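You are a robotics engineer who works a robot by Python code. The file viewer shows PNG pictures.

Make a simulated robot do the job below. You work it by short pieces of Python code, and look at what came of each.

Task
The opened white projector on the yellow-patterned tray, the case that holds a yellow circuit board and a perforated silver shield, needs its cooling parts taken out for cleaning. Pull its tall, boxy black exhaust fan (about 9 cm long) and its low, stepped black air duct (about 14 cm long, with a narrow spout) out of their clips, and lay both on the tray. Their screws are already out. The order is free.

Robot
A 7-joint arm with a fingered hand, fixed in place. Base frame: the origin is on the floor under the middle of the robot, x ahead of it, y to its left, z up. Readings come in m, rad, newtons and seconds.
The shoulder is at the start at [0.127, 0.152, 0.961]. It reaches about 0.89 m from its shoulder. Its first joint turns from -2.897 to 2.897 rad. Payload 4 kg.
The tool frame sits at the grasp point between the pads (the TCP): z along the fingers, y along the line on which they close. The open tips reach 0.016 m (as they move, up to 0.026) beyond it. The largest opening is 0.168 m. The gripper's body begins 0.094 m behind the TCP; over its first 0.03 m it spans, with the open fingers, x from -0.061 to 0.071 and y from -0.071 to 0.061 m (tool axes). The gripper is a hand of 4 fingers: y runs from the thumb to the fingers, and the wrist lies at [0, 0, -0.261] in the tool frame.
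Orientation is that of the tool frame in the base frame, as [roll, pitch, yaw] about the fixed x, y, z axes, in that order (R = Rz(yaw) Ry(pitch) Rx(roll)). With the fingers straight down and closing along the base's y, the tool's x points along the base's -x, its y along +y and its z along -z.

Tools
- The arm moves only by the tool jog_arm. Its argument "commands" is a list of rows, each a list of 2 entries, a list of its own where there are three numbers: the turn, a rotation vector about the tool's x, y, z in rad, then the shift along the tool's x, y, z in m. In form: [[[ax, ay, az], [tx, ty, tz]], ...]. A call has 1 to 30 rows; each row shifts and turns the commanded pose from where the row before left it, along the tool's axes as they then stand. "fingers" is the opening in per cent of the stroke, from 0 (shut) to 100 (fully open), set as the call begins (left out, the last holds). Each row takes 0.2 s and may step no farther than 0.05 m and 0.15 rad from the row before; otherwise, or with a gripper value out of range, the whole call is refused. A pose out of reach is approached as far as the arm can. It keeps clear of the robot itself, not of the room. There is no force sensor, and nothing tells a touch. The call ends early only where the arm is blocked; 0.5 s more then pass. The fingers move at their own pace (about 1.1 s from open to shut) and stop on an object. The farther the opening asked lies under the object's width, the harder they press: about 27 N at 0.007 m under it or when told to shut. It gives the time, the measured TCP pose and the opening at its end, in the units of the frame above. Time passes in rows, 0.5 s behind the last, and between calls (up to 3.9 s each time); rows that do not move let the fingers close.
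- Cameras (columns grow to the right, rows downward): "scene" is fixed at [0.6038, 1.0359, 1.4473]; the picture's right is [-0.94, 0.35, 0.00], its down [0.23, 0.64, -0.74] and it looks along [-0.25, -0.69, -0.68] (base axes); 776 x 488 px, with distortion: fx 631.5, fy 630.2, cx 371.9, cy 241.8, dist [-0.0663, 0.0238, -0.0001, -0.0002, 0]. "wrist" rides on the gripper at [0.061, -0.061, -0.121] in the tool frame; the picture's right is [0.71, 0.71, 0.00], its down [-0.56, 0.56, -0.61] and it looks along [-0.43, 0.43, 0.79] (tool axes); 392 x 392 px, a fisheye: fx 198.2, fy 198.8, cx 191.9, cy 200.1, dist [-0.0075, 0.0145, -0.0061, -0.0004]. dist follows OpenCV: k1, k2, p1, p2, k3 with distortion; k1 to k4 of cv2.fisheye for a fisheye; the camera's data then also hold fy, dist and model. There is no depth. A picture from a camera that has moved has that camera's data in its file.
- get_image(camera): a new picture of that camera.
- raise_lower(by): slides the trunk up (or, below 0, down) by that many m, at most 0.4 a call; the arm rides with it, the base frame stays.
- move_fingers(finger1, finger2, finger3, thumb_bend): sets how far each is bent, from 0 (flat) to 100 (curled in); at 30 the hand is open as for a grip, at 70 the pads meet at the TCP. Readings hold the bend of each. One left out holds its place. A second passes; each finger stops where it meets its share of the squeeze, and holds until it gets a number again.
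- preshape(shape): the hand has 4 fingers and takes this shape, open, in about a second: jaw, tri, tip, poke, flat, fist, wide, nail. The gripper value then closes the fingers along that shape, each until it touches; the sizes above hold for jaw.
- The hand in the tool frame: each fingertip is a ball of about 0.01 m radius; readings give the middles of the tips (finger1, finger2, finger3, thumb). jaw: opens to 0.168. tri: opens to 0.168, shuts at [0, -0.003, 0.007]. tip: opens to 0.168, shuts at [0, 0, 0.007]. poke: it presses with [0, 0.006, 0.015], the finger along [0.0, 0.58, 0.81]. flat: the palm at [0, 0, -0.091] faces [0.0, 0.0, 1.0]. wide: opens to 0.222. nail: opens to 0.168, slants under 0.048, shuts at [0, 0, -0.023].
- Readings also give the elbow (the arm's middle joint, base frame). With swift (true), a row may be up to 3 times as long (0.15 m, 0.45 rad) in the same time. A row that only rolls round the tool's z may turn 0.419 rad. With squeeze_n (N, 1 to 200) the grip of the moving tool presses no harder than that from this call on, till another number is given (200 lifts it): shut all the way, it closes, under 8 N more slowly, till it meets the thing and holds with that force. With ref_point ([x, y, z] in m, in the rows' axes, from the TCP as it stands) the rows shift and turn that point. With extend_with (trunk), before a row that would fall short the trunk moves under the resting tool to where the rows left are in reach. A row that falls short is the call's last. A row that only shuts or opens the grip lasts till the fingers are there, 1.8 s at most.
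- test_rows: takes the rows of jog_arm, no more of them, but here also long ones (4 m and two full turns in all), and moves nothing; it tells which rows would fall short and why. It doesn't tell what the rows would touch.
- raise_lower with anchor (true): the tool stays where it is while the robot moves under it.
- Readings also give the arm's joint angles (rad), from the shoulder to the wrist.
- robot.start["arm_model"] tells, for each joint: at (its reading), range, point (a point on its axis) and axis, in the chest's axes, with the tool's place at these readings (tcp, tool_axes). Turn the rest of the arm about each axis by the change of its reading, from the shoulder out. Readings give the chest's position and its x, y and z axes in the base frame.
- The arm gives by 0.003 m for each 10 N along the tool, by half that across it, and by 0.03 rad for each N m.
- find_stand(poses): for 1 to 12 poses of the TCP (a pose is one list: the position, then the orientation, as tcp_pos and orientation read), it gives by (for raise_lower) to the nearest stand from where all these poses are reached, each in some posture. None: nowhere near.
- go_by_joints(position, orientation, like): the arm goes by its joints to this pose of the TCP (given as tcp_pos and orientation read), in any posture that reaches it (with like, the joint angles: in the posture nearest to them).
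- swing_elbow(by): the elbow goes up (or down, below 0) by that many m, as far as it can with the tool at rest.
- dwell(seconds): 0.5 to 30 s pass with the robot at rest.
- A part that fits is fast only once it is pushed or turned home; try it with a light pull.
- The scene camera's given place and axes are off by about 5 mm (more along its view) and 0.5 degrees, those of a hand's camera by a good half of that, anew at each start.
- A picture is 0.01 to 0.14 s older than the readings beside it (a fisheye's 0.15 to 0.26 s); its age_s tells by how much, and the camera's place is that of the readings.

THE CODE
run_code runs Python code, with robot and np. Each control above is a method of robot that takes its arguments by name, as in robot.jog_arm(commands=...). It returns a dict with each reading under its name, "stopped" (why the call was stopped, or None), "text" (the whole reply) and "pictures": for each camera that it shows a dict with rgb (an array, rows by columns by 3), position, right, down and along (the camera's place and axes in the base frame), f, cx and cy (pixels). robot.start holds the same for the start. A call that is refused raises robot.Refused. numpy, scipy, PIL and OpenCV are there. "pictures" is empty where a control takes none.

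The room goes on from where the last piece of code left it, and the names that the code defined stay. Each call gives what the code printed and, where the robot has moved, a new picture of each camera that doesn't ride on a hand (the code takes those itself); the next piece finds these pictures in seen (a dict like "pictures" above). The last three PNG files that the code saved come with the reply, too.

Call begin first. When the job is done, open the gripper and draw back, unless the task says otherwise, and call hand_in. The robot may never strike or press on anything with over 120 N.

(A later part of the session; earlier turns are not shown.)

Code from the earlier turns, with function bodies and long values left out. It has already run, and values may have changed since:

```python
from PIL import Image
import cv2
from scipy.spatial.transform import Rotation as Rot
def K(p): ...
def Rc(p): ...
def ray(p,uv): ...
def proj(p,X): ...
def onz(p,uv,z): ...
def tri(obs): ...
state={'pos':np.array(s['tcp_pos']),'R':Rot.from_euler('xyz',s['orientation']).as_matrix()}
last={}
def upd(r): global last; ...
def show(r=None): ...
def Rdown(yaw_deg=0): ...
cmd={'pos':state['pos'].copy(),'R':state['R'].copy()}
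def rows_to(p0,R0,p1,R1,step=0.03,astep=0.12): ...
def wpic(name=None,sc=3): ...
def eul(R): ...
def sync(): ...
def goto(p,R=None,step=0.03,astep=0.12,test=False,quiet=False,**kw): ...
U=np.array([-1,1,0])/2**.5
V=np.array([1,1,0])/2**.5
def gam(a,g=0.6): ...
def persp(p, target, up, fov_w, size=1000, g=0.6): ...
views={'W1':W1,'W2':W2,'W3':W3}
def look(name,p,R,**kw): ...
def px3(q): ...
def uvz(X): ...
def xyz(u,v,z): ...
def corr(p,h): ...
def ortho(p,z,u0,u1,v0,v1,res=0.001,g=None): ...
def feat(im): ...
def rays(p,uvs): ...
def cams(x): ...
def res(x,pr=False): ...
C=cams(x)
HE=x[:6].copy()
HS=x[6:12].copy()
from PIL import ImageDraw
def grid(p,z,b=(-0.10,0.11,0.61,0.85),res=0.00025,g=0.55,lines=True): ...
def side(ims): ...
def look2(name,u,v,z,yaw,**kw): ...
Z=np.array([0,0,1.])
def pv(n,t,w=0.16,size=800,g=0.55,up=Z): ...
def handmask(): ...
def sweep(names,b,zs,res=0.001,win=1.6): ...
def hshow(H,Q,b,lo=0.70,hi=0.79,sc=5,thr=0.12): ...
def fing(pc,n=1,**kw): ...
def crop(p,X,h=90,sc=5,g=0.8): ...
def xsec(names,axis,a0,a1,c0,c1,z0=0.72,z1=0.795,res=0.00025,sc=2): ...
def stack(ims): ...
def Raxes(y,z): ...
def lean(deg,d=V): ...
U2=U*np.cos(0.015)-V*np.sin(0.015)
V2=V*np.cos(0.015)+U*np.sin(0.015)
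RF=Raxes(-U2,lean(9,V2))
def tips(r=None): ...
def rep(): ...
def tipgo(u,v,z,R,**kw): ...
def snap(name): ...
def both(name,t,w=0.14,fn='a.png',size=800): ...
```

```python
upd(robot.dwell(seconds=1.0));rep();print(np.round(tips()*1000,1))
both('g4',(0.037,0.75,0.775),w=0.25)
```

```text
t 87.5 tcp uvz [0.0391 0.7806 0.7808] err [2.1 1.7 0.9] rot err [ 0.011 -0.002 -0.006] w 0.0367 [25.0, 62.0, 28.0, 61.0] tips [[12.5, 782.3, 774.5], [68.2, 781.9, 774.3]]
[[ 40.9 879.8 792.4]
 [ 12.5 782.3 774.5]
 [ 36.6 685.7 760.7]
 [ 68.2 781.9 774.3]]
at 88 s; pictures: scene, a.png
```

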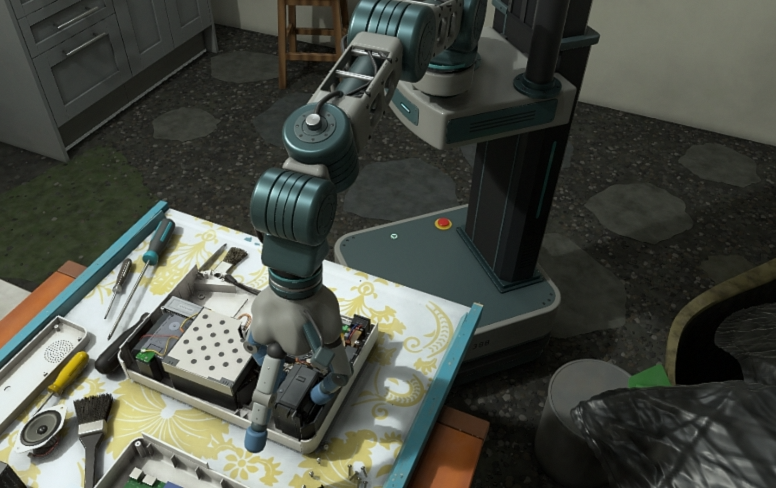

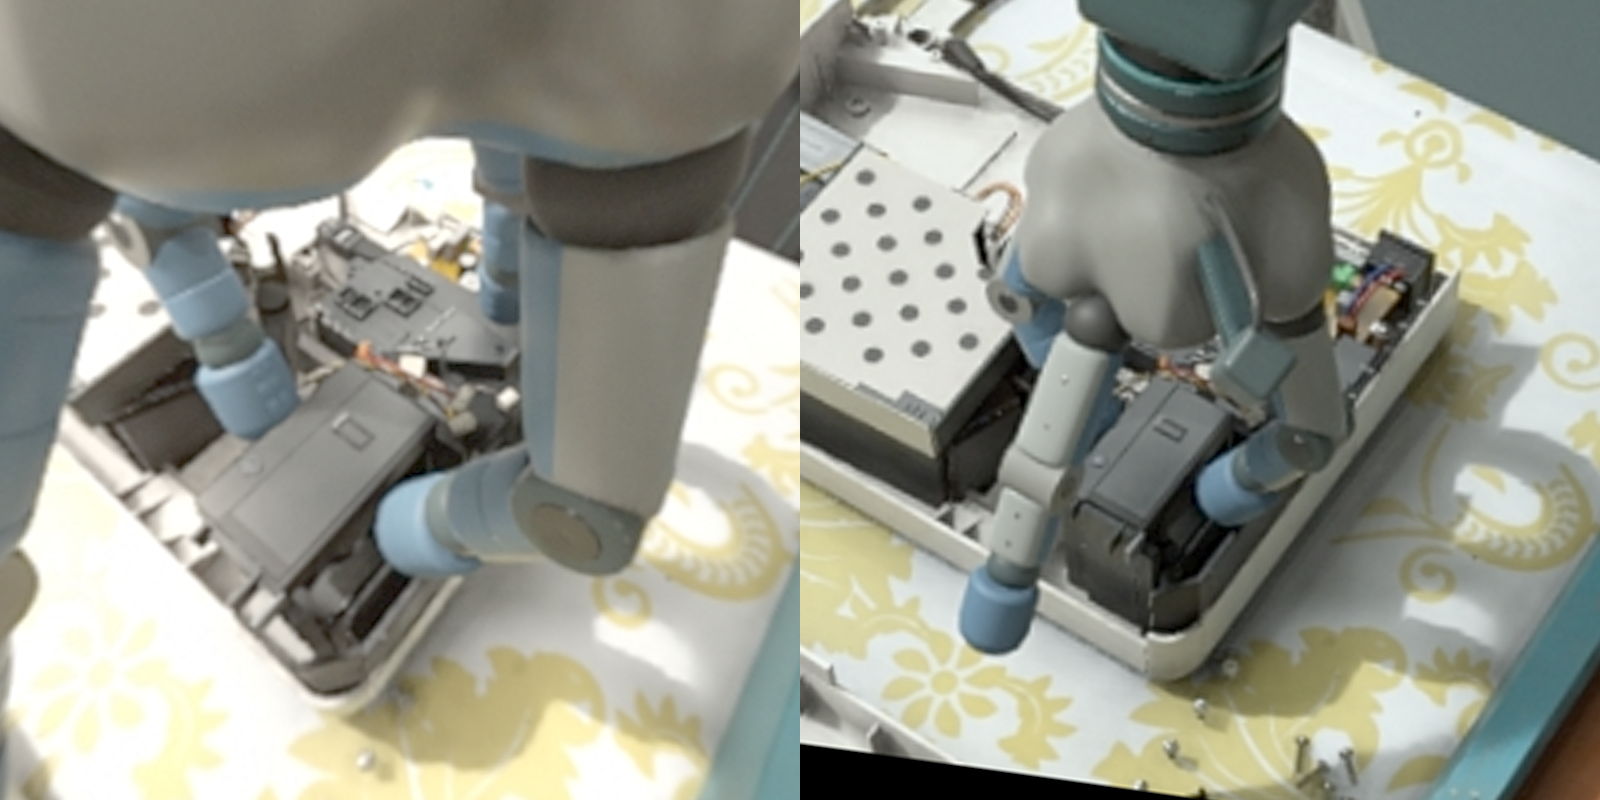

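```python
p0=cmd['pos'].copy()
for dz in [0.003,0.006,0.009]:
    goto(p0+Z*dz,quiet=True);rep()
both('g5',(0.037,0.78,0.775),w=0.16)
```

```text
t 87.9 tcp uvz [0.0391 0.7806 0.7809] err [ 2.1  1.7 -2. ] rot err [ 0.009 -0.002 -0.006] w 0.0366 [25.0, 62.0, 28.0, 61.0] tips [[12.5, 782.3, 774.7], [68.2, 781.9, 774.4]]
t 88.6 tcp uvz [0.0365 0.7799 0.7838] err [-0.5  1.  -2.1] rot err [ 0.002 -0.007 -0.006] w 0.0367 [25.0, 63.0, 28.0, 61.0] tips [[11.1, 781.1, 778.9], [65.5, 781.3, 777.1]]
t 89.2 tcp uvz [0.0362 0.7789 0.7862] err [-0.8  0.  -2.7] rot err [ 0.003 -0.007 -0.006] w 0.0371 [25.0, 63.0, 28.0, 61.0] tips [[10.9, 780.1, 780.2], [65.3, 780.3, 779.5]]
at 89 s; pictures: scene, a.png
```

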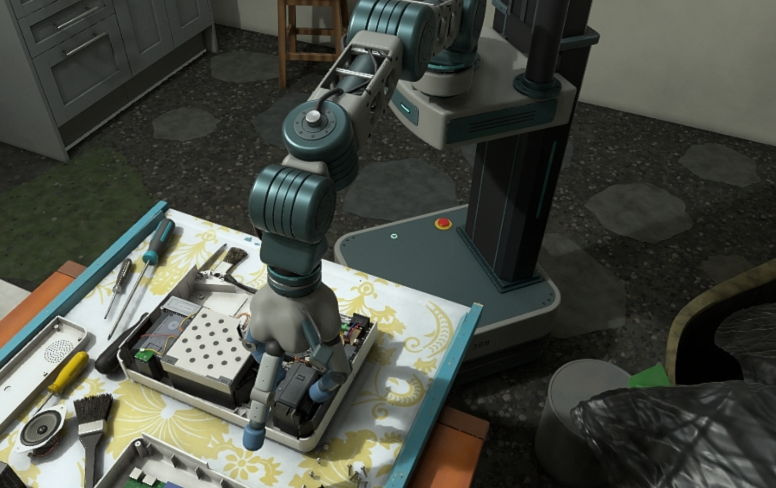

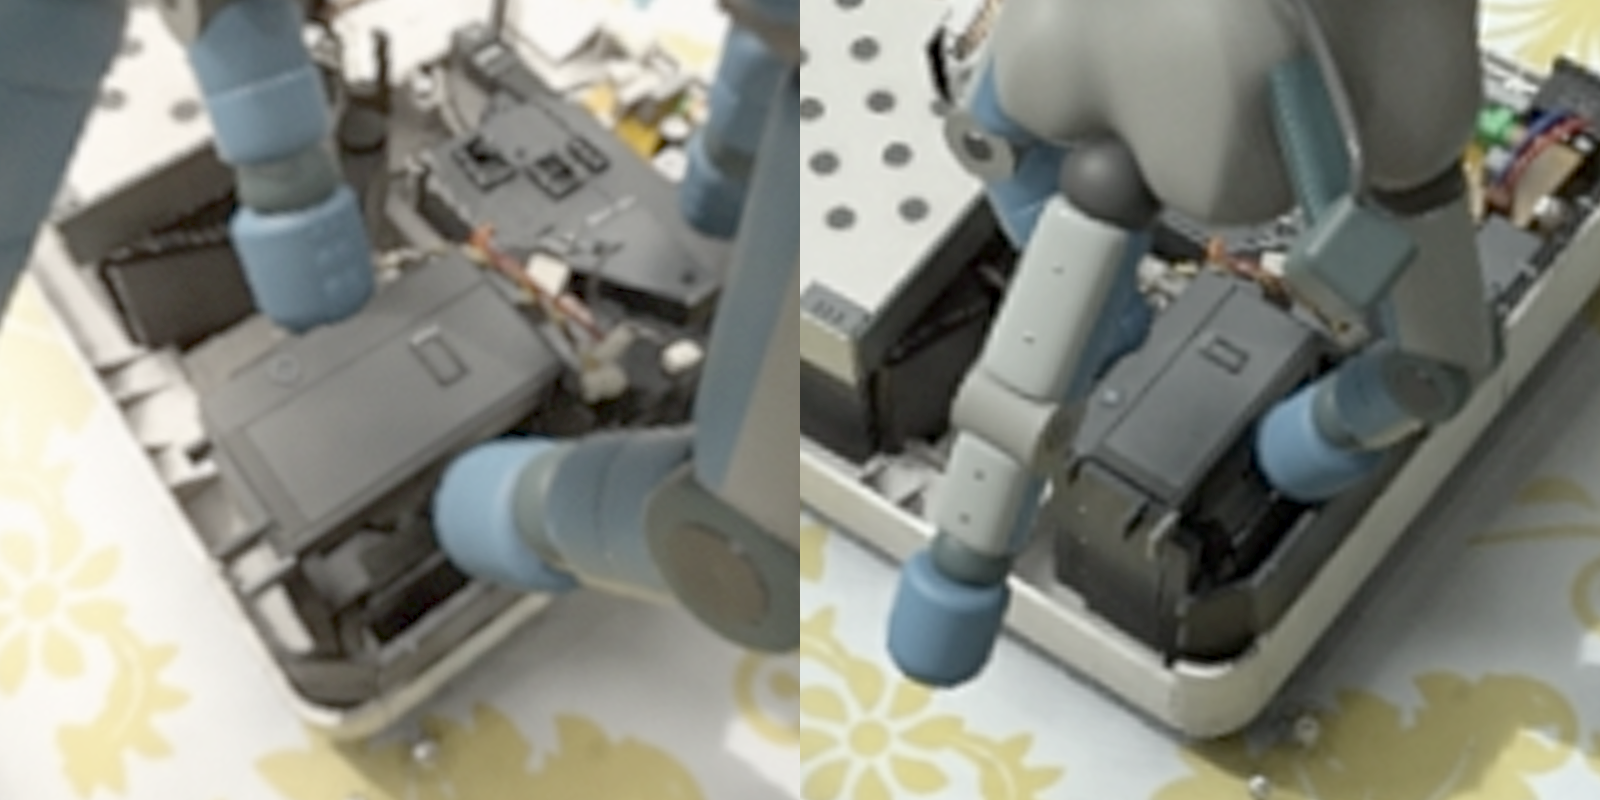

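```python
def shift(a,b,uv,h=9,m=14):
    A=cv2.resize(C[a]['rgb'].mean(2).astype(np.float32),None,fx=4,fy=4,interpolation=cv2.INTER_CUBIC);Bm=cv2.resize(C[b]['rgb'].mean(2).astype(np.float32),None,fx=4,fy=4,interpolation=cv2.INTER_CUBIC)
    x,y=int(uv[0]*4),int(uv[1]*4);h*=4;m*=4
    M=cv2.matchTemplate(Bm[y-h-m:y+h+m,x-h-m:x+h+m],A[y-h:y+h,x-h:x+h],cv2.TM_CCOEFF_NORMED);j,i=np.unravel_index(M.argmax(),M.shape)
    return ((i-m)/4,(j-m)/4,round(float(M.max()),2))
marks={'corner_farR':(309,445),'corner_nearR':(366,324),'corner_farL':(135,368),'corner_nearL':(200,275),'shield':(210,350)}
def casemove(b,a='S0'): print({k:shift(a,b,q) for k,q in marks.items()})
for n in ['sg4','sg5']:
    casemove(n);print('fan',shift('S0',n,(300,381),5),shift('S0',n,(290,411),6))
def sc_crop(n,box=(230,300,400,470),sc=5): return Image.fromarray(gam(C[n]['rgb'],0.7)).crop(box).resize(((box[2]-box[0])*sc,(box[3]-box[1])*sc),Image.LANCZOS)
side([sc_crop('sg4'),sc_crop('sg5')]).save('a.png')
```

```text
{'corner_farR': (np.float64(0.0), np.float64(0.0), 0.99), 'corner_nearR': (np.float64(0.0), np.float64(0.0), 1.0), 'corner_farL': (np.float64(0.0), np.float64(0.0), 1.0), 'corner_nearL': (np.float64(0.0), np.float64(0.0), 1.0), 'shield': (np.float64(0.0), np.float64(0.0), 1.0)}
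fan (np.float64(0.0), np.float64(0.0), 0.98) (np.float64(0.0), np.float64(0.0), 0.97)
{'corner_farR': (np.float64(-1.25), np.float64(-1.75), 0.97), 'corner_nearR': (np.float64(-0.75), np.float64(-1.5), 0.97), 'corner_farL': (np.float64(-0.75), np.float64(-0.75), 0.99), 'corner_nearL': (np.float64(-0.25), np.float64(0.0), 0.98), 'shield': (np.float64(-1.5), np.float64(-1.25), 0.99)}
fan (np.float64(-0.5), np.float64(-1.5), 0.95) (np.float64(-0.75), np.float64(-1.5), 0.94)
at 89 s; pictures: a.png
```

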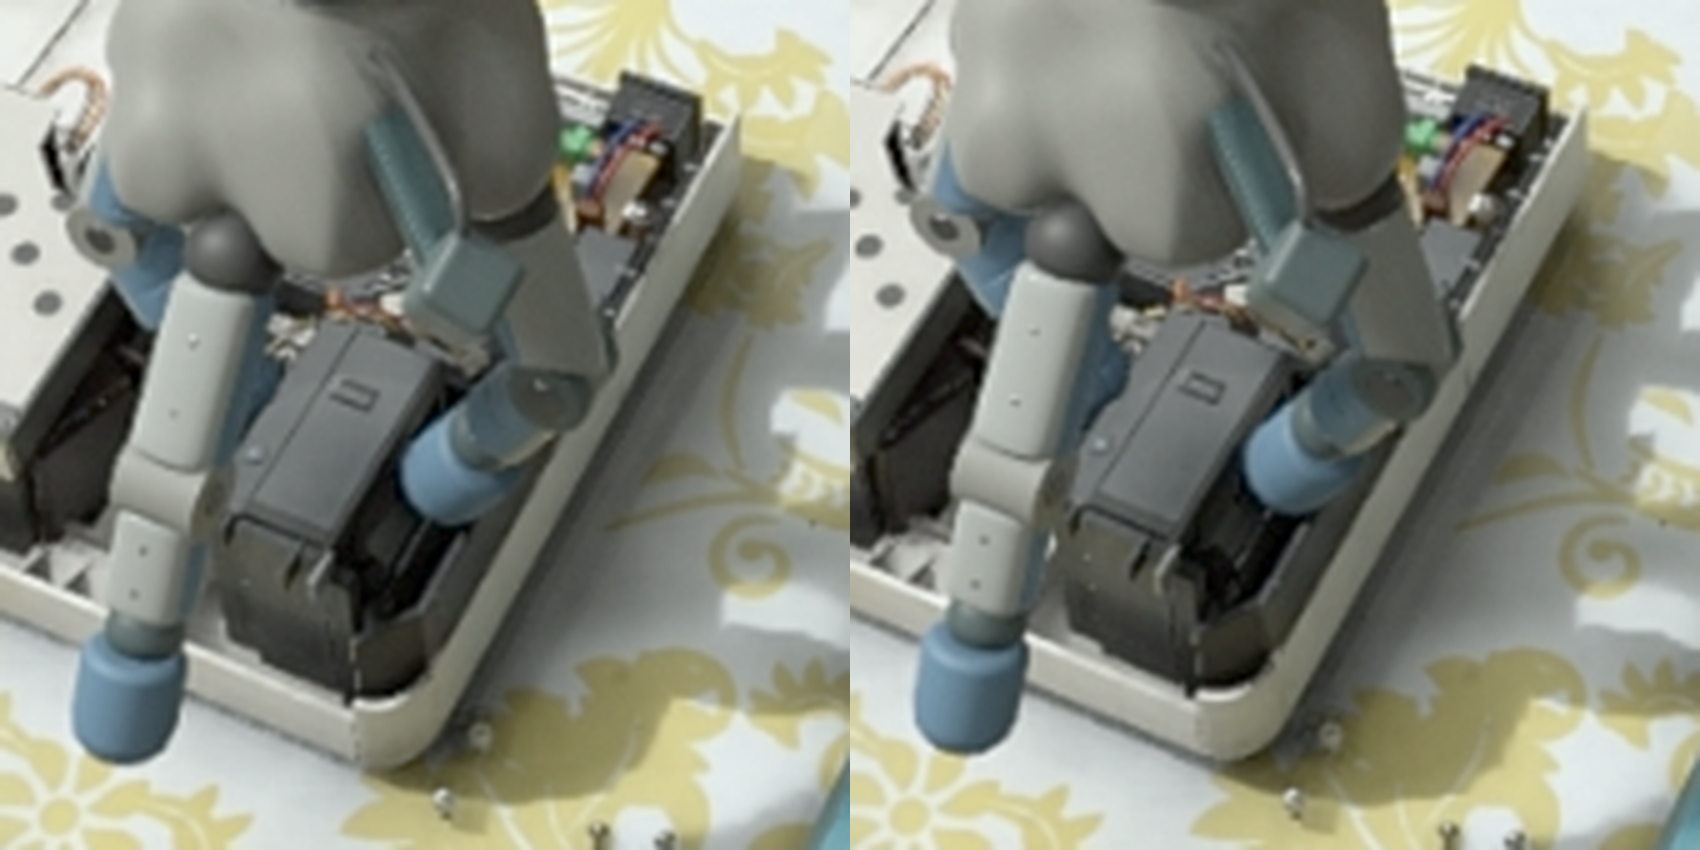

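```python
def tipoverlay(n,t,w=0.12,size=800,tp=None,g=0.55):
    p=C[n];im=pv(n,t,w,size,g);d=ImageDraw.Draw(im)
    o=np.array(p['position']);T=xyz(*t);a=T-o;D=np.linalg.norm(a);a/=D;rt=np.cross(a,Z);rt/=np.linalg.norm(rt);dn=np.cross(a,rt)
    for q in (tips() if tp is None else tp):
        X=xyz(*q)-o;s=D/(X@a)*size/w;x=X@rt*s+size/2;y=X@dn*s+size/2;rr=0.01*s
        d.ellipse([x-rr,y-rr,x+rr,y+rr],outline=(255,0,0));d.ellipse([x-2,y-2,x+2,y+2],outline=(255,0,0))
    return im
side([tipoverlay('g5',(0.037,0.78,0.775)),tipoverlay('sg5',(0.037,0.78,0.775))]).save('a.png')
for dz in [0.005,0.002,0.0]:
    goto(p0+Z*dz,quiet=True);rep()
snap('g6');casemove('sg6')
side([tipoverlay('g6',(0.037,0.78,0.775)),tipoverlay('sg6',(0.037,0.78,0.775))]).save('b.png')
```

```text
t 92.0 tcp uvz [0.0372 0.7809 0.7828] err [ 0.2  2.  -2.1] rot err [-0.001 -0.003 -0.006] w 0.0371 [25.0, 63.0, 28.0, 61.0] tips [[12.8, 782.2, 777.7], [66.2, 782.3, 776.0]]
t 92.9 tcp uvz [0.0371 0.7809 0.7826] err [0.1 2.  0.7] rot err [ 0.005 -0.001 -0.007] w 0.0373 [25.0, 63.0, 28.0, 61.0] tips [[12.8, 782.2, 777.4], [66.2, 782.2, 775.9]]
t 93.3 tcp uvz [0.0371 0.7808 0.7825] err [0.1 1.9 2.6] rot err [ 0.005  0.001 -0.005] w 0.0373 [25.0, 63.0, 28.0, 61.0] tips [[12.7, 782.1, 777.3], [66.1, 782.2, 775.9]]
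{'corner_farR': (np.float64(-0.75), np.float64(0.25), 0.99), 'corner_nearR': (np.float64(-0.5), np.float64(0.25), 0.98), 'corner_farL': (np.float64(-0.5), np.float64(-0.25), 0.99), 'corner_nearL': (np.float64(-0.25), np.float64(0.0), 0.99), 'shield': (np.float64(13.0), np.float64(-3.5), 0.99)}
at 93 s; pictures: scene, a.png, b.png
```

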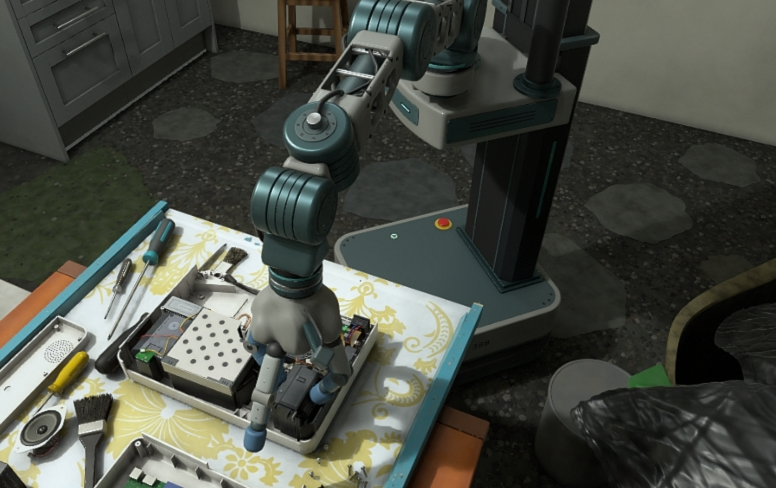

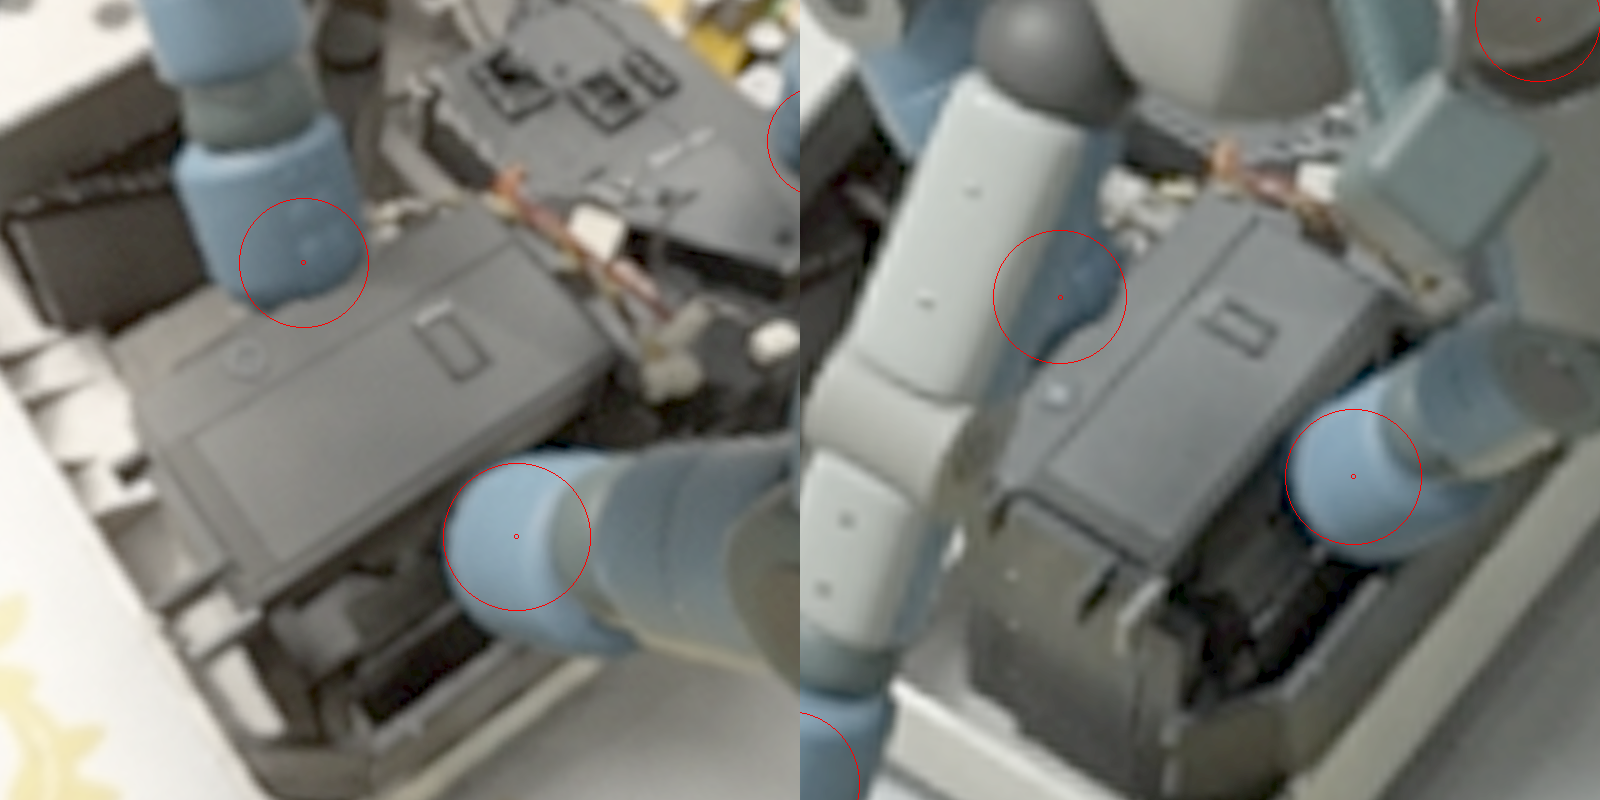

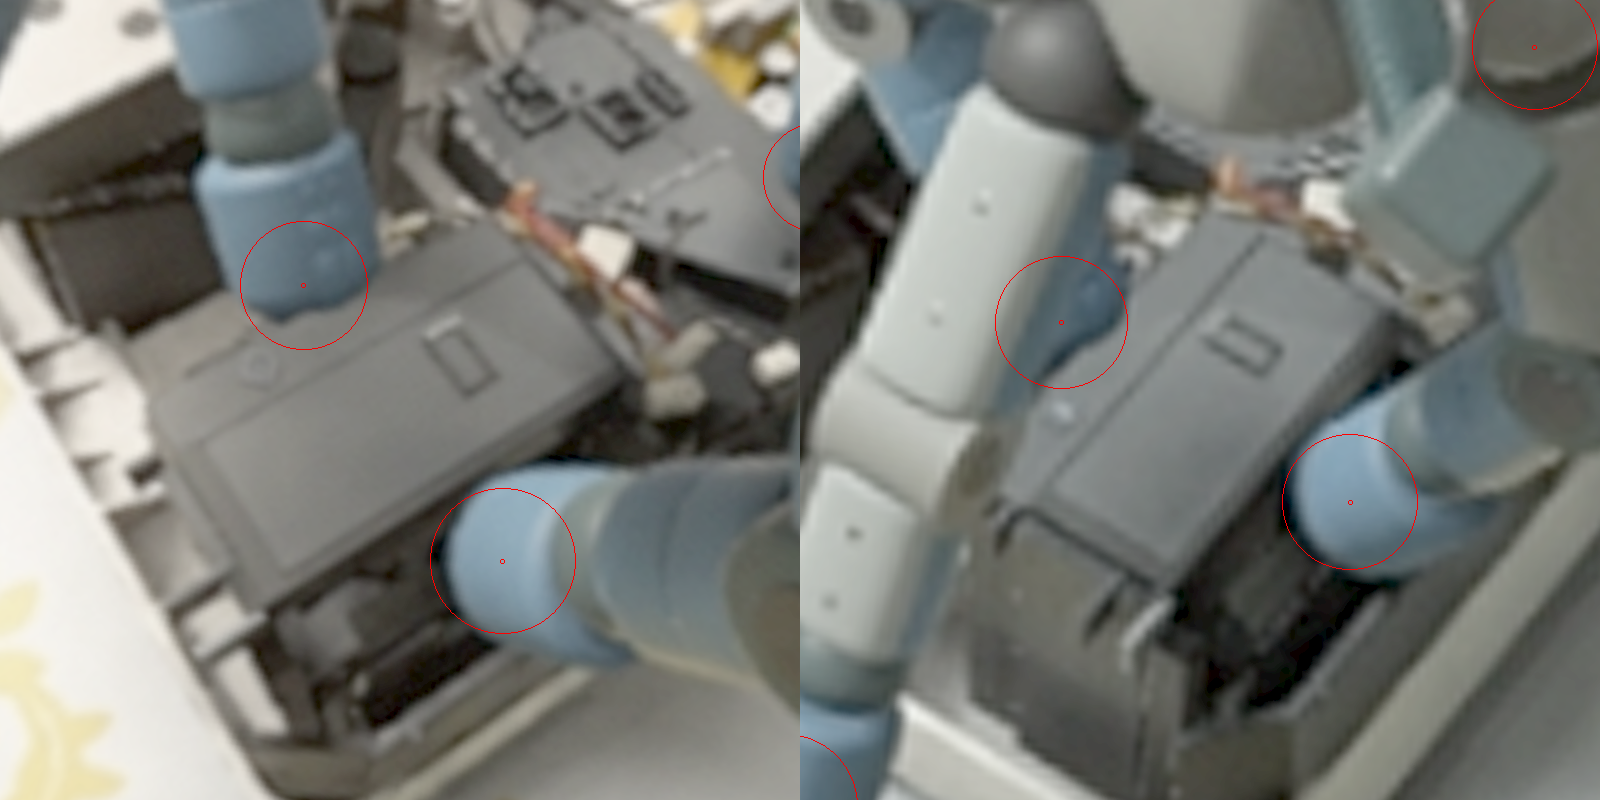

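```python
marks['shield']=(243,327)
fing(25,3);rep()
sync()
RF=Raxes(-U2,lean(10,V2))
tipgo(0.039,0.775,0.778,RF,step=0.008);rep()
for z in [0.775,0.773,0.771,0.769,0.767]:
    tipgo(0.039,0.775,z,RF,step=0.008);rep()
    if (state['pos']-cmd['pos'])[2]>0.0028: break
snap('g7');casemove('sg7')
side([tipoverlay('g7',(0.037,0.78,0.775)),tipoverlay('sg7',(0.037,0.78,0.775))]).save('b.png')
```

```text
t 96.6 tcp uvz [0.0362 0.7784 0.7806] err [-0.8 -0.5  0.7] rot err [ 0.007 -0.    -0.005] w 0.0423 [23.0, 62.0, 25.0, 60.0] tips [[8.2, 780.0, 774.4], [67.1, 779.1, 774.0]]
t 98.0 tcp uvz [0.0394 0.7756 0.7845] err [ 0.4  1.8 -0.4] rot err [-0.006 -0.005 -0.004] w 0.0425 [23.0, 61.0, 25.0, 60.0] tips [[9.1, 777.0, 779.1], [70.2, 776.6, 777.6]]
t 98.7 tcp uvz [0.0383 0.7748 0.7834] err [-0.7  1.   1.5] rot err [-0.008 -0.003 -0.005] w 0.0432 [23.0, 61.0, 25.0, 60.0] tips [[10.6, 775.8, 778.5], [69.0, 775.7, 776.4]]
t 99.3 tcp uvz [0.0377 0.7749 0.783 ] err [-1.3  1.1  3.1] rot err [-0.008 -0.003 -0.005] w 0.0424 [23.0, 62.0, 25.0, 60.0] tips [[10.1, 775.9, 778.1], [68.5, 775.8, 776.0]]
{'corner_farR': (np.float64(-0.5), np.float64(0.25), 0.98), 'corner_nearR': (np.float64(-0.5), np.float64(0.25), 0.98), 'corner_farL': (np.float64(0.0), np.float64(0.0), 0.99), 'corner_nearL': (np.float64(-0.25), np.float64(0.0), 0.99), 'shield': (np.float64(-0.5), np.float64(0.0), 0.89)}
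at 99 s; pictures: scene, b.png
```

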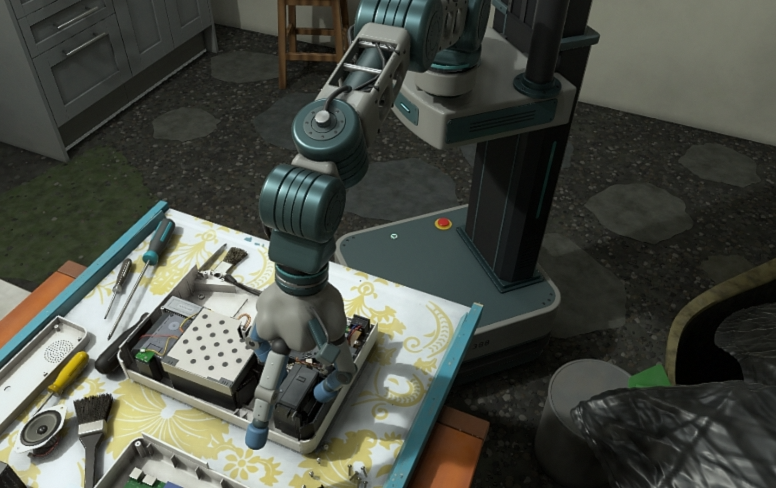

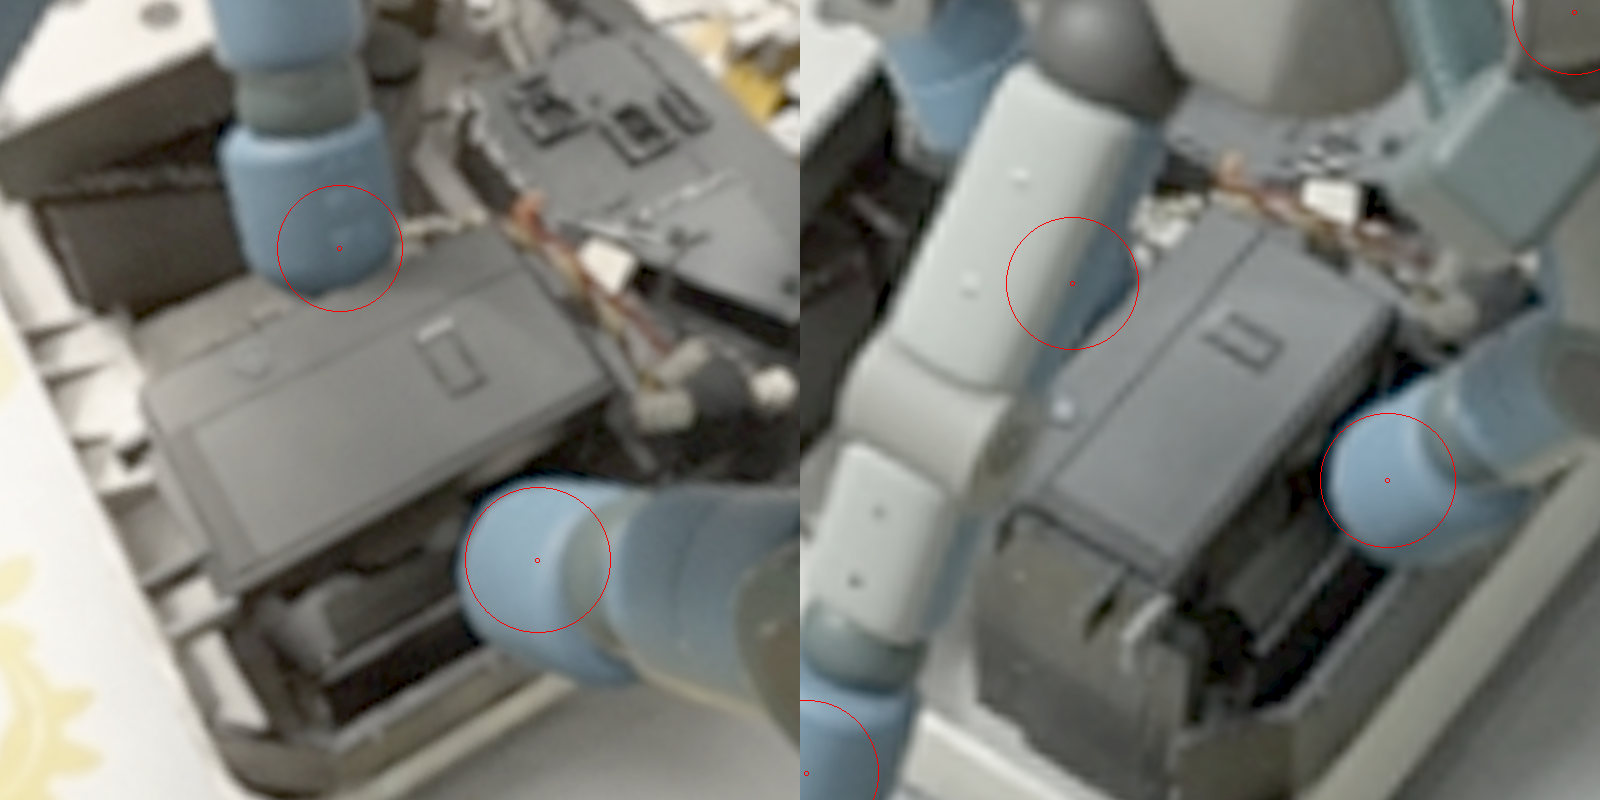

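```python
def probe(u,v,R,z0,z1,dz=0.002,thr=0.002,verbose=False):
    tipgo(u,v,z0,R,step=0.008);upd(robot.dwell(seconds=0.5));sync();tipgo(u,v,z0-0.002,R,step=0.008)
    e0=(state['pos']-cmd['pos'])[2];z=z0-0.002
    while z>z1:
        z-=dz;tipgo(u,v,z,R,step=0.008)
        if verbose: rep()
        if (state['pos']-cmd['pos'])[2]-e0>thr: break
    rep()
goto(cmd['pos']+Z*0.014,quiet=True);fing(28,2)
for v in [0.786,0.797]:
    probe(0.038,v,RF,0.786,0.764,verbose=True);print(np.round(tips()*1000,1))
    goto(cmd['pos']+Z*0.016,quiet=True)
snap('g8');casemove('sg8')
```

```text
t 103.2 tcp uvz [0.0361 0.7857 0.7906] err [-1.8  0.9  1.7] rot err [-0.004  0.003  0.002] w 0.0462 [4.0, 59.0, 4.0, 59.0] tips [[3.0, 787.5, 784.1], [69.6, 786.2, 782.9]]
t 103.9 tcp uvz [0.0382 0.7847 0.7884] err [ 0.2 -0.   1.5] rot err [-0.004  0.003  0.002] w 0.0462 [4.0, 59.0, 4.0, 59.0] tips [[5.1, 786.5, 781.9], [71.7, 785.3, 780.7]]
t 104.4 tcp uvz [0.0395 0.7858 0.7862] err [1.5 1.  1.3] rot err [-0.004  0.003  0.004] w 0.0462 [4.0, 59.0, 4.0, 59.0] tips [[6.4, 787.5, 779.7], [73.0, 786.4, 778.5]]
t 104.9 tcp uvz [0.04   0.7856 0.7833] err [2.  0.8 0.4] rot err [-0.004  0.003  0.002] w 0.0462 [4.0, 59.0, 4.0, 59.0] tips [[6.9, 787.4, 776.8], [73.5, 786.1, 775.6]]
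t 105.6 tcp uvz [0.039  0.7848 0.7825] err [1.  0.  1.6] rot err [-0.004  0.003  0.002] w 0.0462 [4.0, 59.0, 4.0, 59.0] tips [[5.9, 786.6, 776.0], [72.4, 785.4, 774.8]]
t 106.0 tcp uvz [0.0377 0.7855 0.7804] err [-0.3  0.7  1.5] rot err [-0.004  0.003  0.002] w 0.0465 [4.0, 59.0, 4.0, 59.0] tips [[4.6, 787.3, 773.9], [71.2, 786.1, 772.7]]
t 106.4 tcp uvz [0.04   0.7859 0.7798] err [2.  1.2 2.9] rot err [-0.001  0.007  0.003] w 0.0468 [4.0, 59.0, 4.0, 59.0] tips [[6.9, 787.8, 773.2], [73.5, 786.5, 772.2]]
t 106.4 tcp uvz [0.04   0.7859 0.7798] err [2.  1.2 2.9] rot err [-0.001  0.007  0.003] w 0.0468 [4.0, 59.0, 4.0, 59.0] tips [[6.9, 787.8, 773.2], [73.5, 786.5, 772.2]]
[[ 41.1 904.9 815.2]
 [  6.9 787.8 773.2]
 [ 39.1 662.2 770.5]
 [ 73.5 786.5 772.2]]
t 109.4 tcp uvz [0.0375 0.7949 0.7884] err [-0.4 -0.9 -0.5] rot err [0.005 0.    0.003] w 0.0468 [4.0, 59.0, 4.0, 59.0] tips [[4.5, 796.7, 781.6], [70.6, 795.5, 781.8]]
t 109.8 tcp uvz [0.0373 0.7956 0.7851] err [-0.6 -0.1 -1.8] rot err [0.005 0.    0.003] w 0.0468 [4.0, 59.0, 4.0, 59.0] tips [[4.3, 797.4, 778.3], [70.4, 796.3, 778.5]]
t 110.2 tcp uvz [0.0379 0.7954 0.7845] err [-0.1 -0.4 -0.4] rot err [0.005 0.    0.003] w 0.0468 [4.0, 59.0, 4.0, 59.0] tips [[4.9, 797.2, 777.7], [70.9, 796.0, 777.9]]
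t 110.7 tcp uvz [0.0385 0.7969 0.783 ] err [0.5 1.1 0.1] rot err [0.005 0.    0.003] w 0.0468 [4.0, 59.0, 4.0, 59.0] tips [[5.4, 798.7, 776.2], [71.5, 797.6, 776.4]]
t 111.2 tcp uvz [0.0382 0.7961 0.7805] err [ 0.2  0.3 -0.4] rot err [0.005 0.    0.003] w 0.0468 [4.0, 59.0, 4.0, 59.0] tips [[5.1, 797.9, 773.7], [71.2, 796.7, 773.9]]
t 111.7 tcp uvz [0.0396 0.7982 0.7795] err [1.6 2.4 0.6] rot err [0.006 0.    0.003] w 0.0478 [4.0, 59.0, 4.0, 58.0] tips [[6.8, 800.4, 773.9], [73.0, 799.3, 773.4]]
t 112.2 tcp uvz [0.0395 0.7975 0.7791] err [1.5 1.8 2.2] rot err [0.006 0.001 0.003] w 0.0488 [4.0, 59.0, 4.0, 58.0] tips [[6.7, 799.7, 773.5], [72.2, 798.3, 772.9]]
t 112.8 tcp uvz [0.0405 0.798  0.7792] err [2.5 2.2 4.3] rot err [0.004 0.003 0.003] w 0.0454 [4.0, 59.0, 4.0, 59.0] tips [[7.9, 799.8, 771.7], [73.2, 798.7, 773.0]]
t 112.8 tcp uvz [0.0405 0.798  0.7792] err [2.5 2.2 4.3] rot err [0.004 0.003 0.003] w 0.0454 [4.0, 59.0, 4.0, 59.0] tips [[7.9, 799.8, 771.7], [73.2, 798.7, 773.0]]
[[ 41.6 917.1 814.1]
 [  7.9 799.8 771.7]
 [ 39.6 674.2 770.4]
 [ 73.2 798.7 773. ]]
{'corner_farR': (np.float64(-0.5), np.float64(0.25), 0.98), 'corner_nearR': (np.float64(-0.5), np.float64(0.25), 0.98), 'corner_farL': (np.float64(-0.5), np.float64(-0.25), 0.99), 'corner_nearL': (np.float64(-0.25), np.float64(0.0), 0.99), 'shield': (np.float64(-0.75), np.float64(0.0), 0.76)}
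at 113 s; pictures: scene
```

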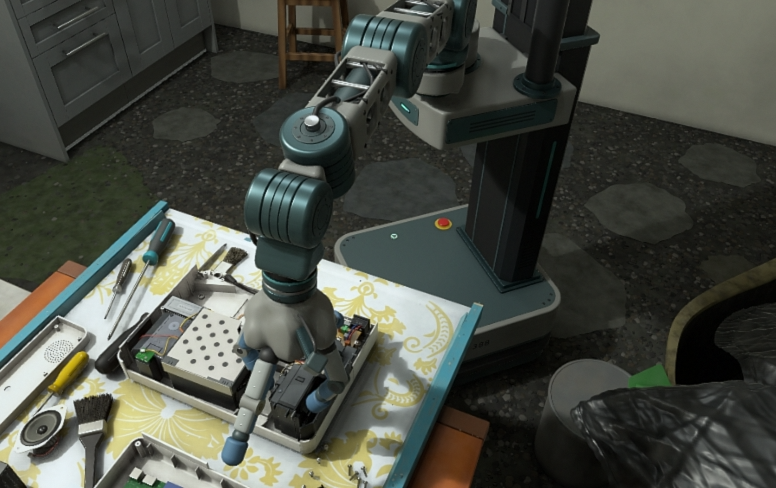

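```python
goto(xyz(0.04,0.76,0.85),quiet=True)
upd(robot.move_fingers(finger1=0,finger2=0,finger3=0,thumb_bend=0))
goto(xyz(0.06,0.72,0.86),Rdown(-100),astep=0.14,quiet=True)
def tiltR(yaw,deg,d):
    ax=np.cross(-Z,d);return Rot.from_rotvec(ax/np.linalg.norm(ax)*np.radians(deg)).as_matrix()@Rdown(yaw)
def tipsat(p,R): return np.array([uvz(p+R@np.array(t)) for t in last['fingertips']])
d=(-U*0.9+V*0.45);d/=np.linalg.norm(d)
R=tiltR(-75,25,d);p=xyz(0.12,0.745,0.80)
print(tipsat(p,R),uvz(p+R@[0.061,-0.061,-0.121]));print(goto(p,R,test=True))
```

```text
[[0.2329 0.8097 0.7859]
 [0.0715 0.8471 0.8558]
 [0.0215 0.6747 0.8451]
 [0.1775 0.6404 0.7683]] [0.242  0.7033 0.8739]
would fall short: row 3, 4, 5, 6 (row 3: the arm can't take that pose from this posture; short by 0.008 m and 0.052 rad; no clear posture reaches the last pose from here; it does with the tool turned by [0.122, 0.227, 0.017] rad about the base axes; with extend_with the robot looks for a place from which the rows are in reach)
fingertips at the last pose, as now bent (base frame): [[0.409, 0.737, 0.786], [0.549, 0.649, 0.857], [0.463, 0.493, 0.845], [0.328, 0.579, 0.769]]
at 118 s; pictures: scene
```

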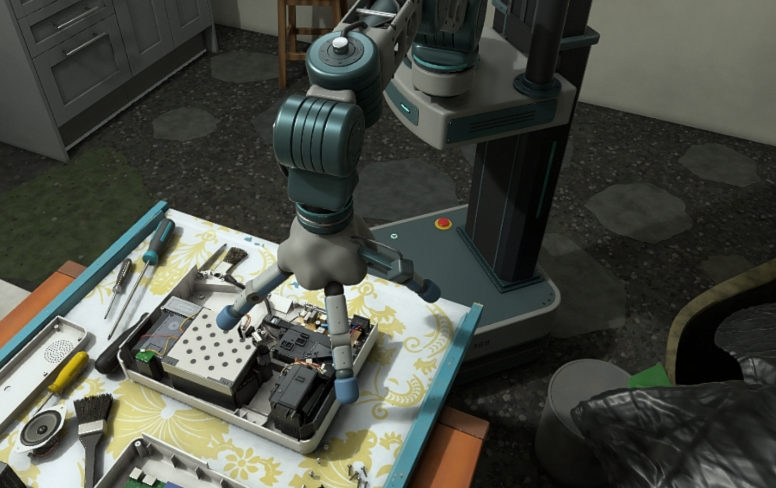

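```python
def wristrad(p,R):
    w=p-R[:,2]*0.261;return np.hypot(w[0]-0.06,w[1]),w[2]
cands=[('L1',xyz(0.06,0.765,0.795),tiltR(-85,25,(-U*0.75+V*0.66))),('L2',xyz(0.065,0.74,0.79),tiltR(-75,28,(-U*0.85+V*0.5))),('L3',xyz(0.045,0.785,0.80),tiltR(-100,22,(-U*0.6+V*0.8)))]
for n,p,R in cands:
    print(n,tipsat(p,R),uvz(p+R@[0.061,-0.061,-0.121]),wristrad(p,R));print(goto(p,R,test=True))
```

```text
L1 [[ 0.1634  0.8448  0.8029]
 [-0.0073  0.8502  0.859 ]
 [-0.0312  0.6767  0.8184]
 [ 0.1343  0.6747  0.7553]] [0.1794 0.728  0.8753] (np.float64(0.6755934892849854), np.float64(1.0315463324165657))
every row is in reach
fingertips at the last pose, as now bent (base frame): [[0.483, 0.712, 0.803], [0.607, 0.595, 0.86], [0.502, 0.457, 0.818], [0.383, 0.573, 0.756]]
L2 [[ 0.1779  0.8047  0.7757]
 [ 0.0191  0.8394  0.8524]
 [-0.0326  0.6681  0.8345]
 [ 0.1206  0.6368  0.7512]] [0.1889 0.6938 0.8578] (np.float64(0.6702087870797733), np.float64(1.02044932173618))
every row is in reach
fingertips at the last pose, as now bent (base frame): [[0.445, 0.694, 0.776], [0.581, 0.606, 0.853], [0.496, 0.45, 0.834], [0.366, 0.536, 0.751]]
L3 [[ 0.1249  0.8837  0.8316]
 [-0.0492  0.8467  0.8567]
 [-0.0262  0.6773  0.8007]
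 [ 0.1433  0.7174  0.7681]] [0.1554 0.766  0.8976] (np.float64(0.6802284719178296), np.float64(1.0419949860419315))
every row is in reach
fingertips at the last pose, as now bent (base frame): [[0.538, 0.713, 0.831], [0.634, 0.563, 0.857], [0.498, 0.461, 0.801], [0.407, 0.609, 0.769]]
at 118 s; pictures: scene
```

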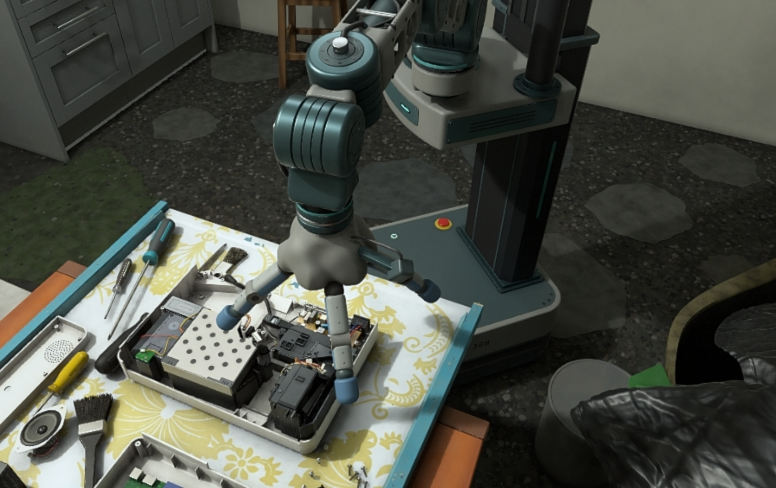

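```python
def avgpic(name,n=4):
    ws=[wpic() for i in range(n)];w=dict(ws[-1]);w['rgb']=np.mean([x['rgb'] for x in ws],0).round().astype(np.uint8);views[name]=w;C[name]=corr(w,HE)
for n,p,R in [cands[0],cands[2]]:
    goto(p+Z*0.03,R,astep=0.1,quiet=True);goto(p-Z*0.015,R,step=0.015);upd(robot.dwell(seconds=0.7));avgpic(n)
pv('L1',(0.05,0.765,0.765),0.14,1100,0.5).save('a.png');pv('L3',(0.05,0.765,0.765),0.14,1100,0.5).save('b.png')
goto(cmd['pos']+Z*0.05,quiet=True)
```

```text
stop None t 120.4 pos [0.4992, 0.5833, 0.7791] ori [2.709, 0.063, 1.641] w 0.1627 bend [0.0, 3.0, 0.0, 4.0]
stop None t 123.3 pos [0.5224, 0.5864, 0.785] ori [2.774, -0.116, 1.414] w 0.1627 bend [0.0, 3.0, 0.0, 4.0]
at 125 s; pictures: scene, a.png, b.png
```

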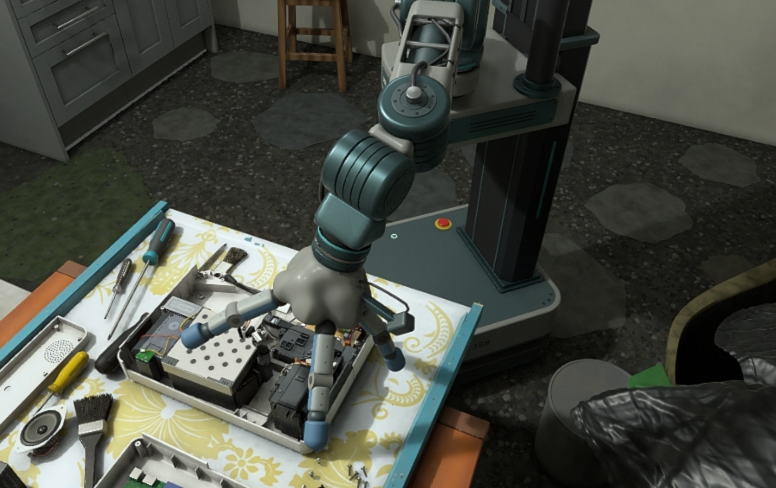

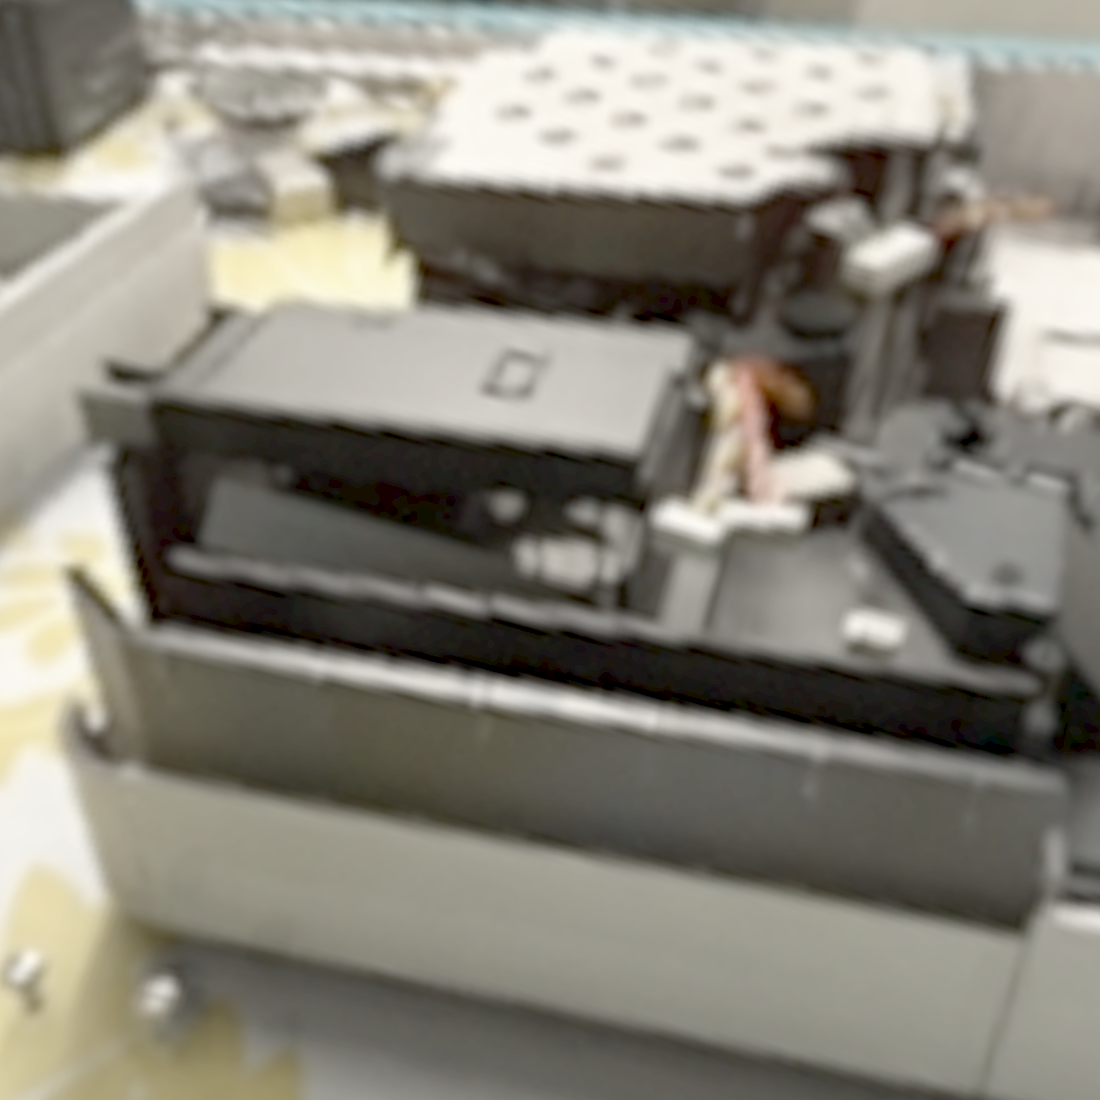

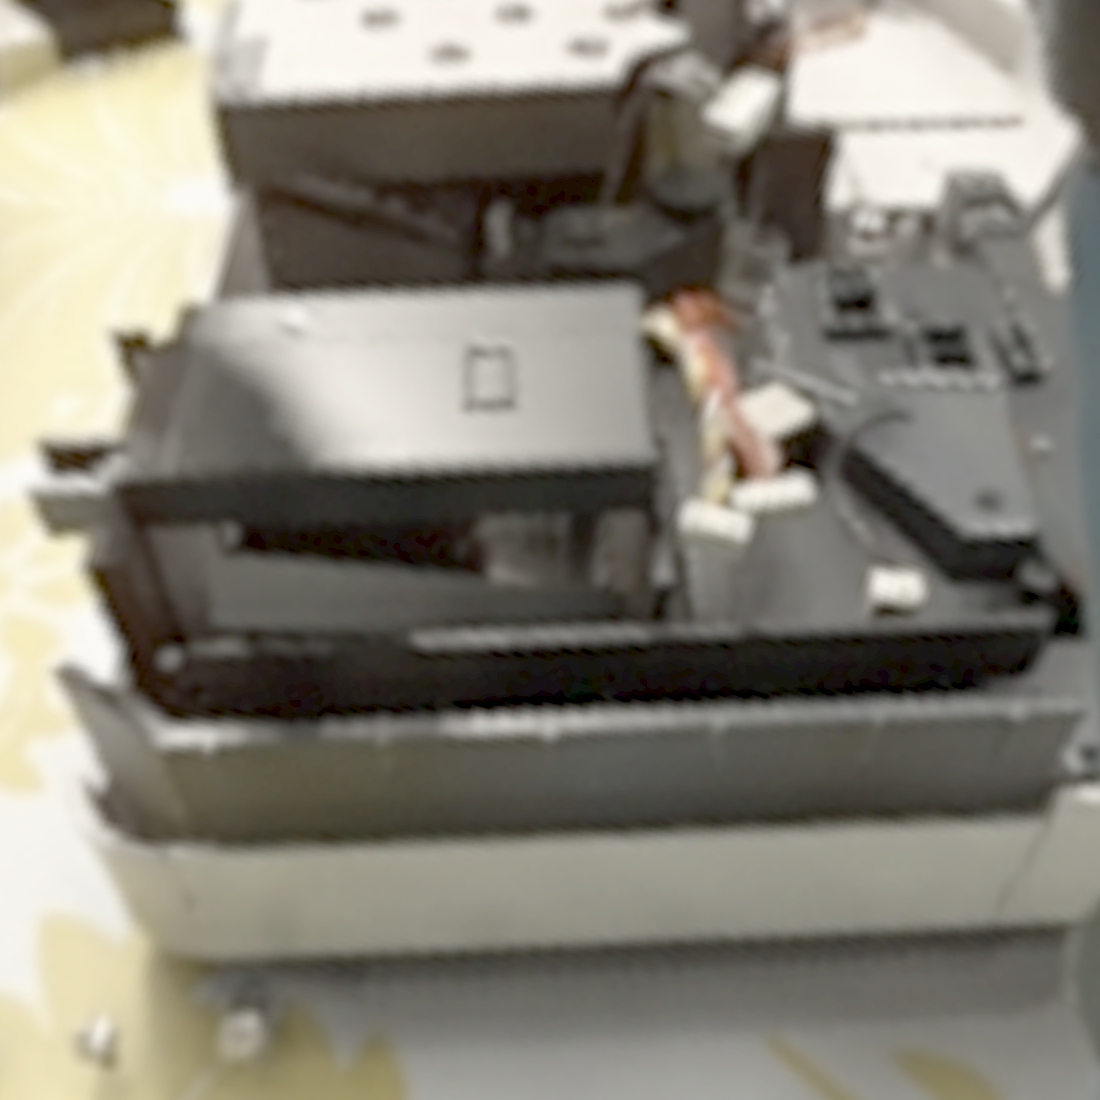

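```python
def pvpx(n,t,w,size,q):
    p=C[n];o=np.array(p['position']);T=xyz(*t);a=T-o;a/=np.linalg.norm(a);rt=np.cross(a,Z);rt/=np.linalg.norm(rt);dn=np.cross(a,rt)
    return (p,proj(p,T+(q[0]-size/2)/size*w*rt+(q[1]-size/2)/size*w*dn)[0])
L=lambda n,q:pvpx(n,(0.05,0.765,0.765),0.14,1100,q)
D2=lambda q:pvpx('D2',(0.05,0.77,0.76),0.16,800,q);F1=lambda q:pvpx('F1',(0.05,0.77,0.76),0.16,800,(q[0]-800,q[1]))
D3=lambda q:pvpx('D3',(0.04,0.77,0.76),0.14,800,(q[0]-800,q[1]))
for k,o in {'rim far':[L('L1',(172,556)),L('L3',(168,658)),F1((1030,527))],'rim near':[L('L1',(1040,683)),L('L3',(1050,620)),F1((1532,383)),D2((722,527))],
  'lip near top':[L('L1',(638,462)),L('L3',(652,466)),D2((492,360)),F1((1297,352))],'lip near bot':[L('L1',(632,497)),L('L3',(652,505))],
  'lip far top':[L('L1',(150,398)),L('L3',(118,482)),F1((957,445)),D2((166,287))],'wall':[L('L1',(482,688)),L('L3',(550,722)),F1((1268,513)),D2((385,492))],
  'slat':[L('L1',(218,482)),L('L3',(213,552)),F1((1027,466)),D2((213,342))]}.items():
    X,e=tri(o);print(k,uvz(X),e)
```

```text
rim far [0.0696 0.8075 0.77  ] [0.0007, 0.0012, 0.0006]
rim near [0.0666 0.7072 0.769 ] [0.0005, 0.0005, 0.0018, 0.001]
lip near top [0.0541 0.753  0.7827] [0.0005, 0.0008, 0.0015, 0.0011]
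lip near bot [0.0559 0.7535 0.7788] [0.0002, 0.0002]
lip far top [0.0561 0.814  0.7839] [0.0005, 0.0007, 0.0007, 0.0006]
wall [0.0768 0.7652 0.7658] [0.001, 0.0005, 0.0008, 0.0015]
slat [0.0597 0.8043 0.7757] [0.0007, 0.0007, 0.0007, 0.0006]
at 125 s; pictures: none, as the robot has not moved
```

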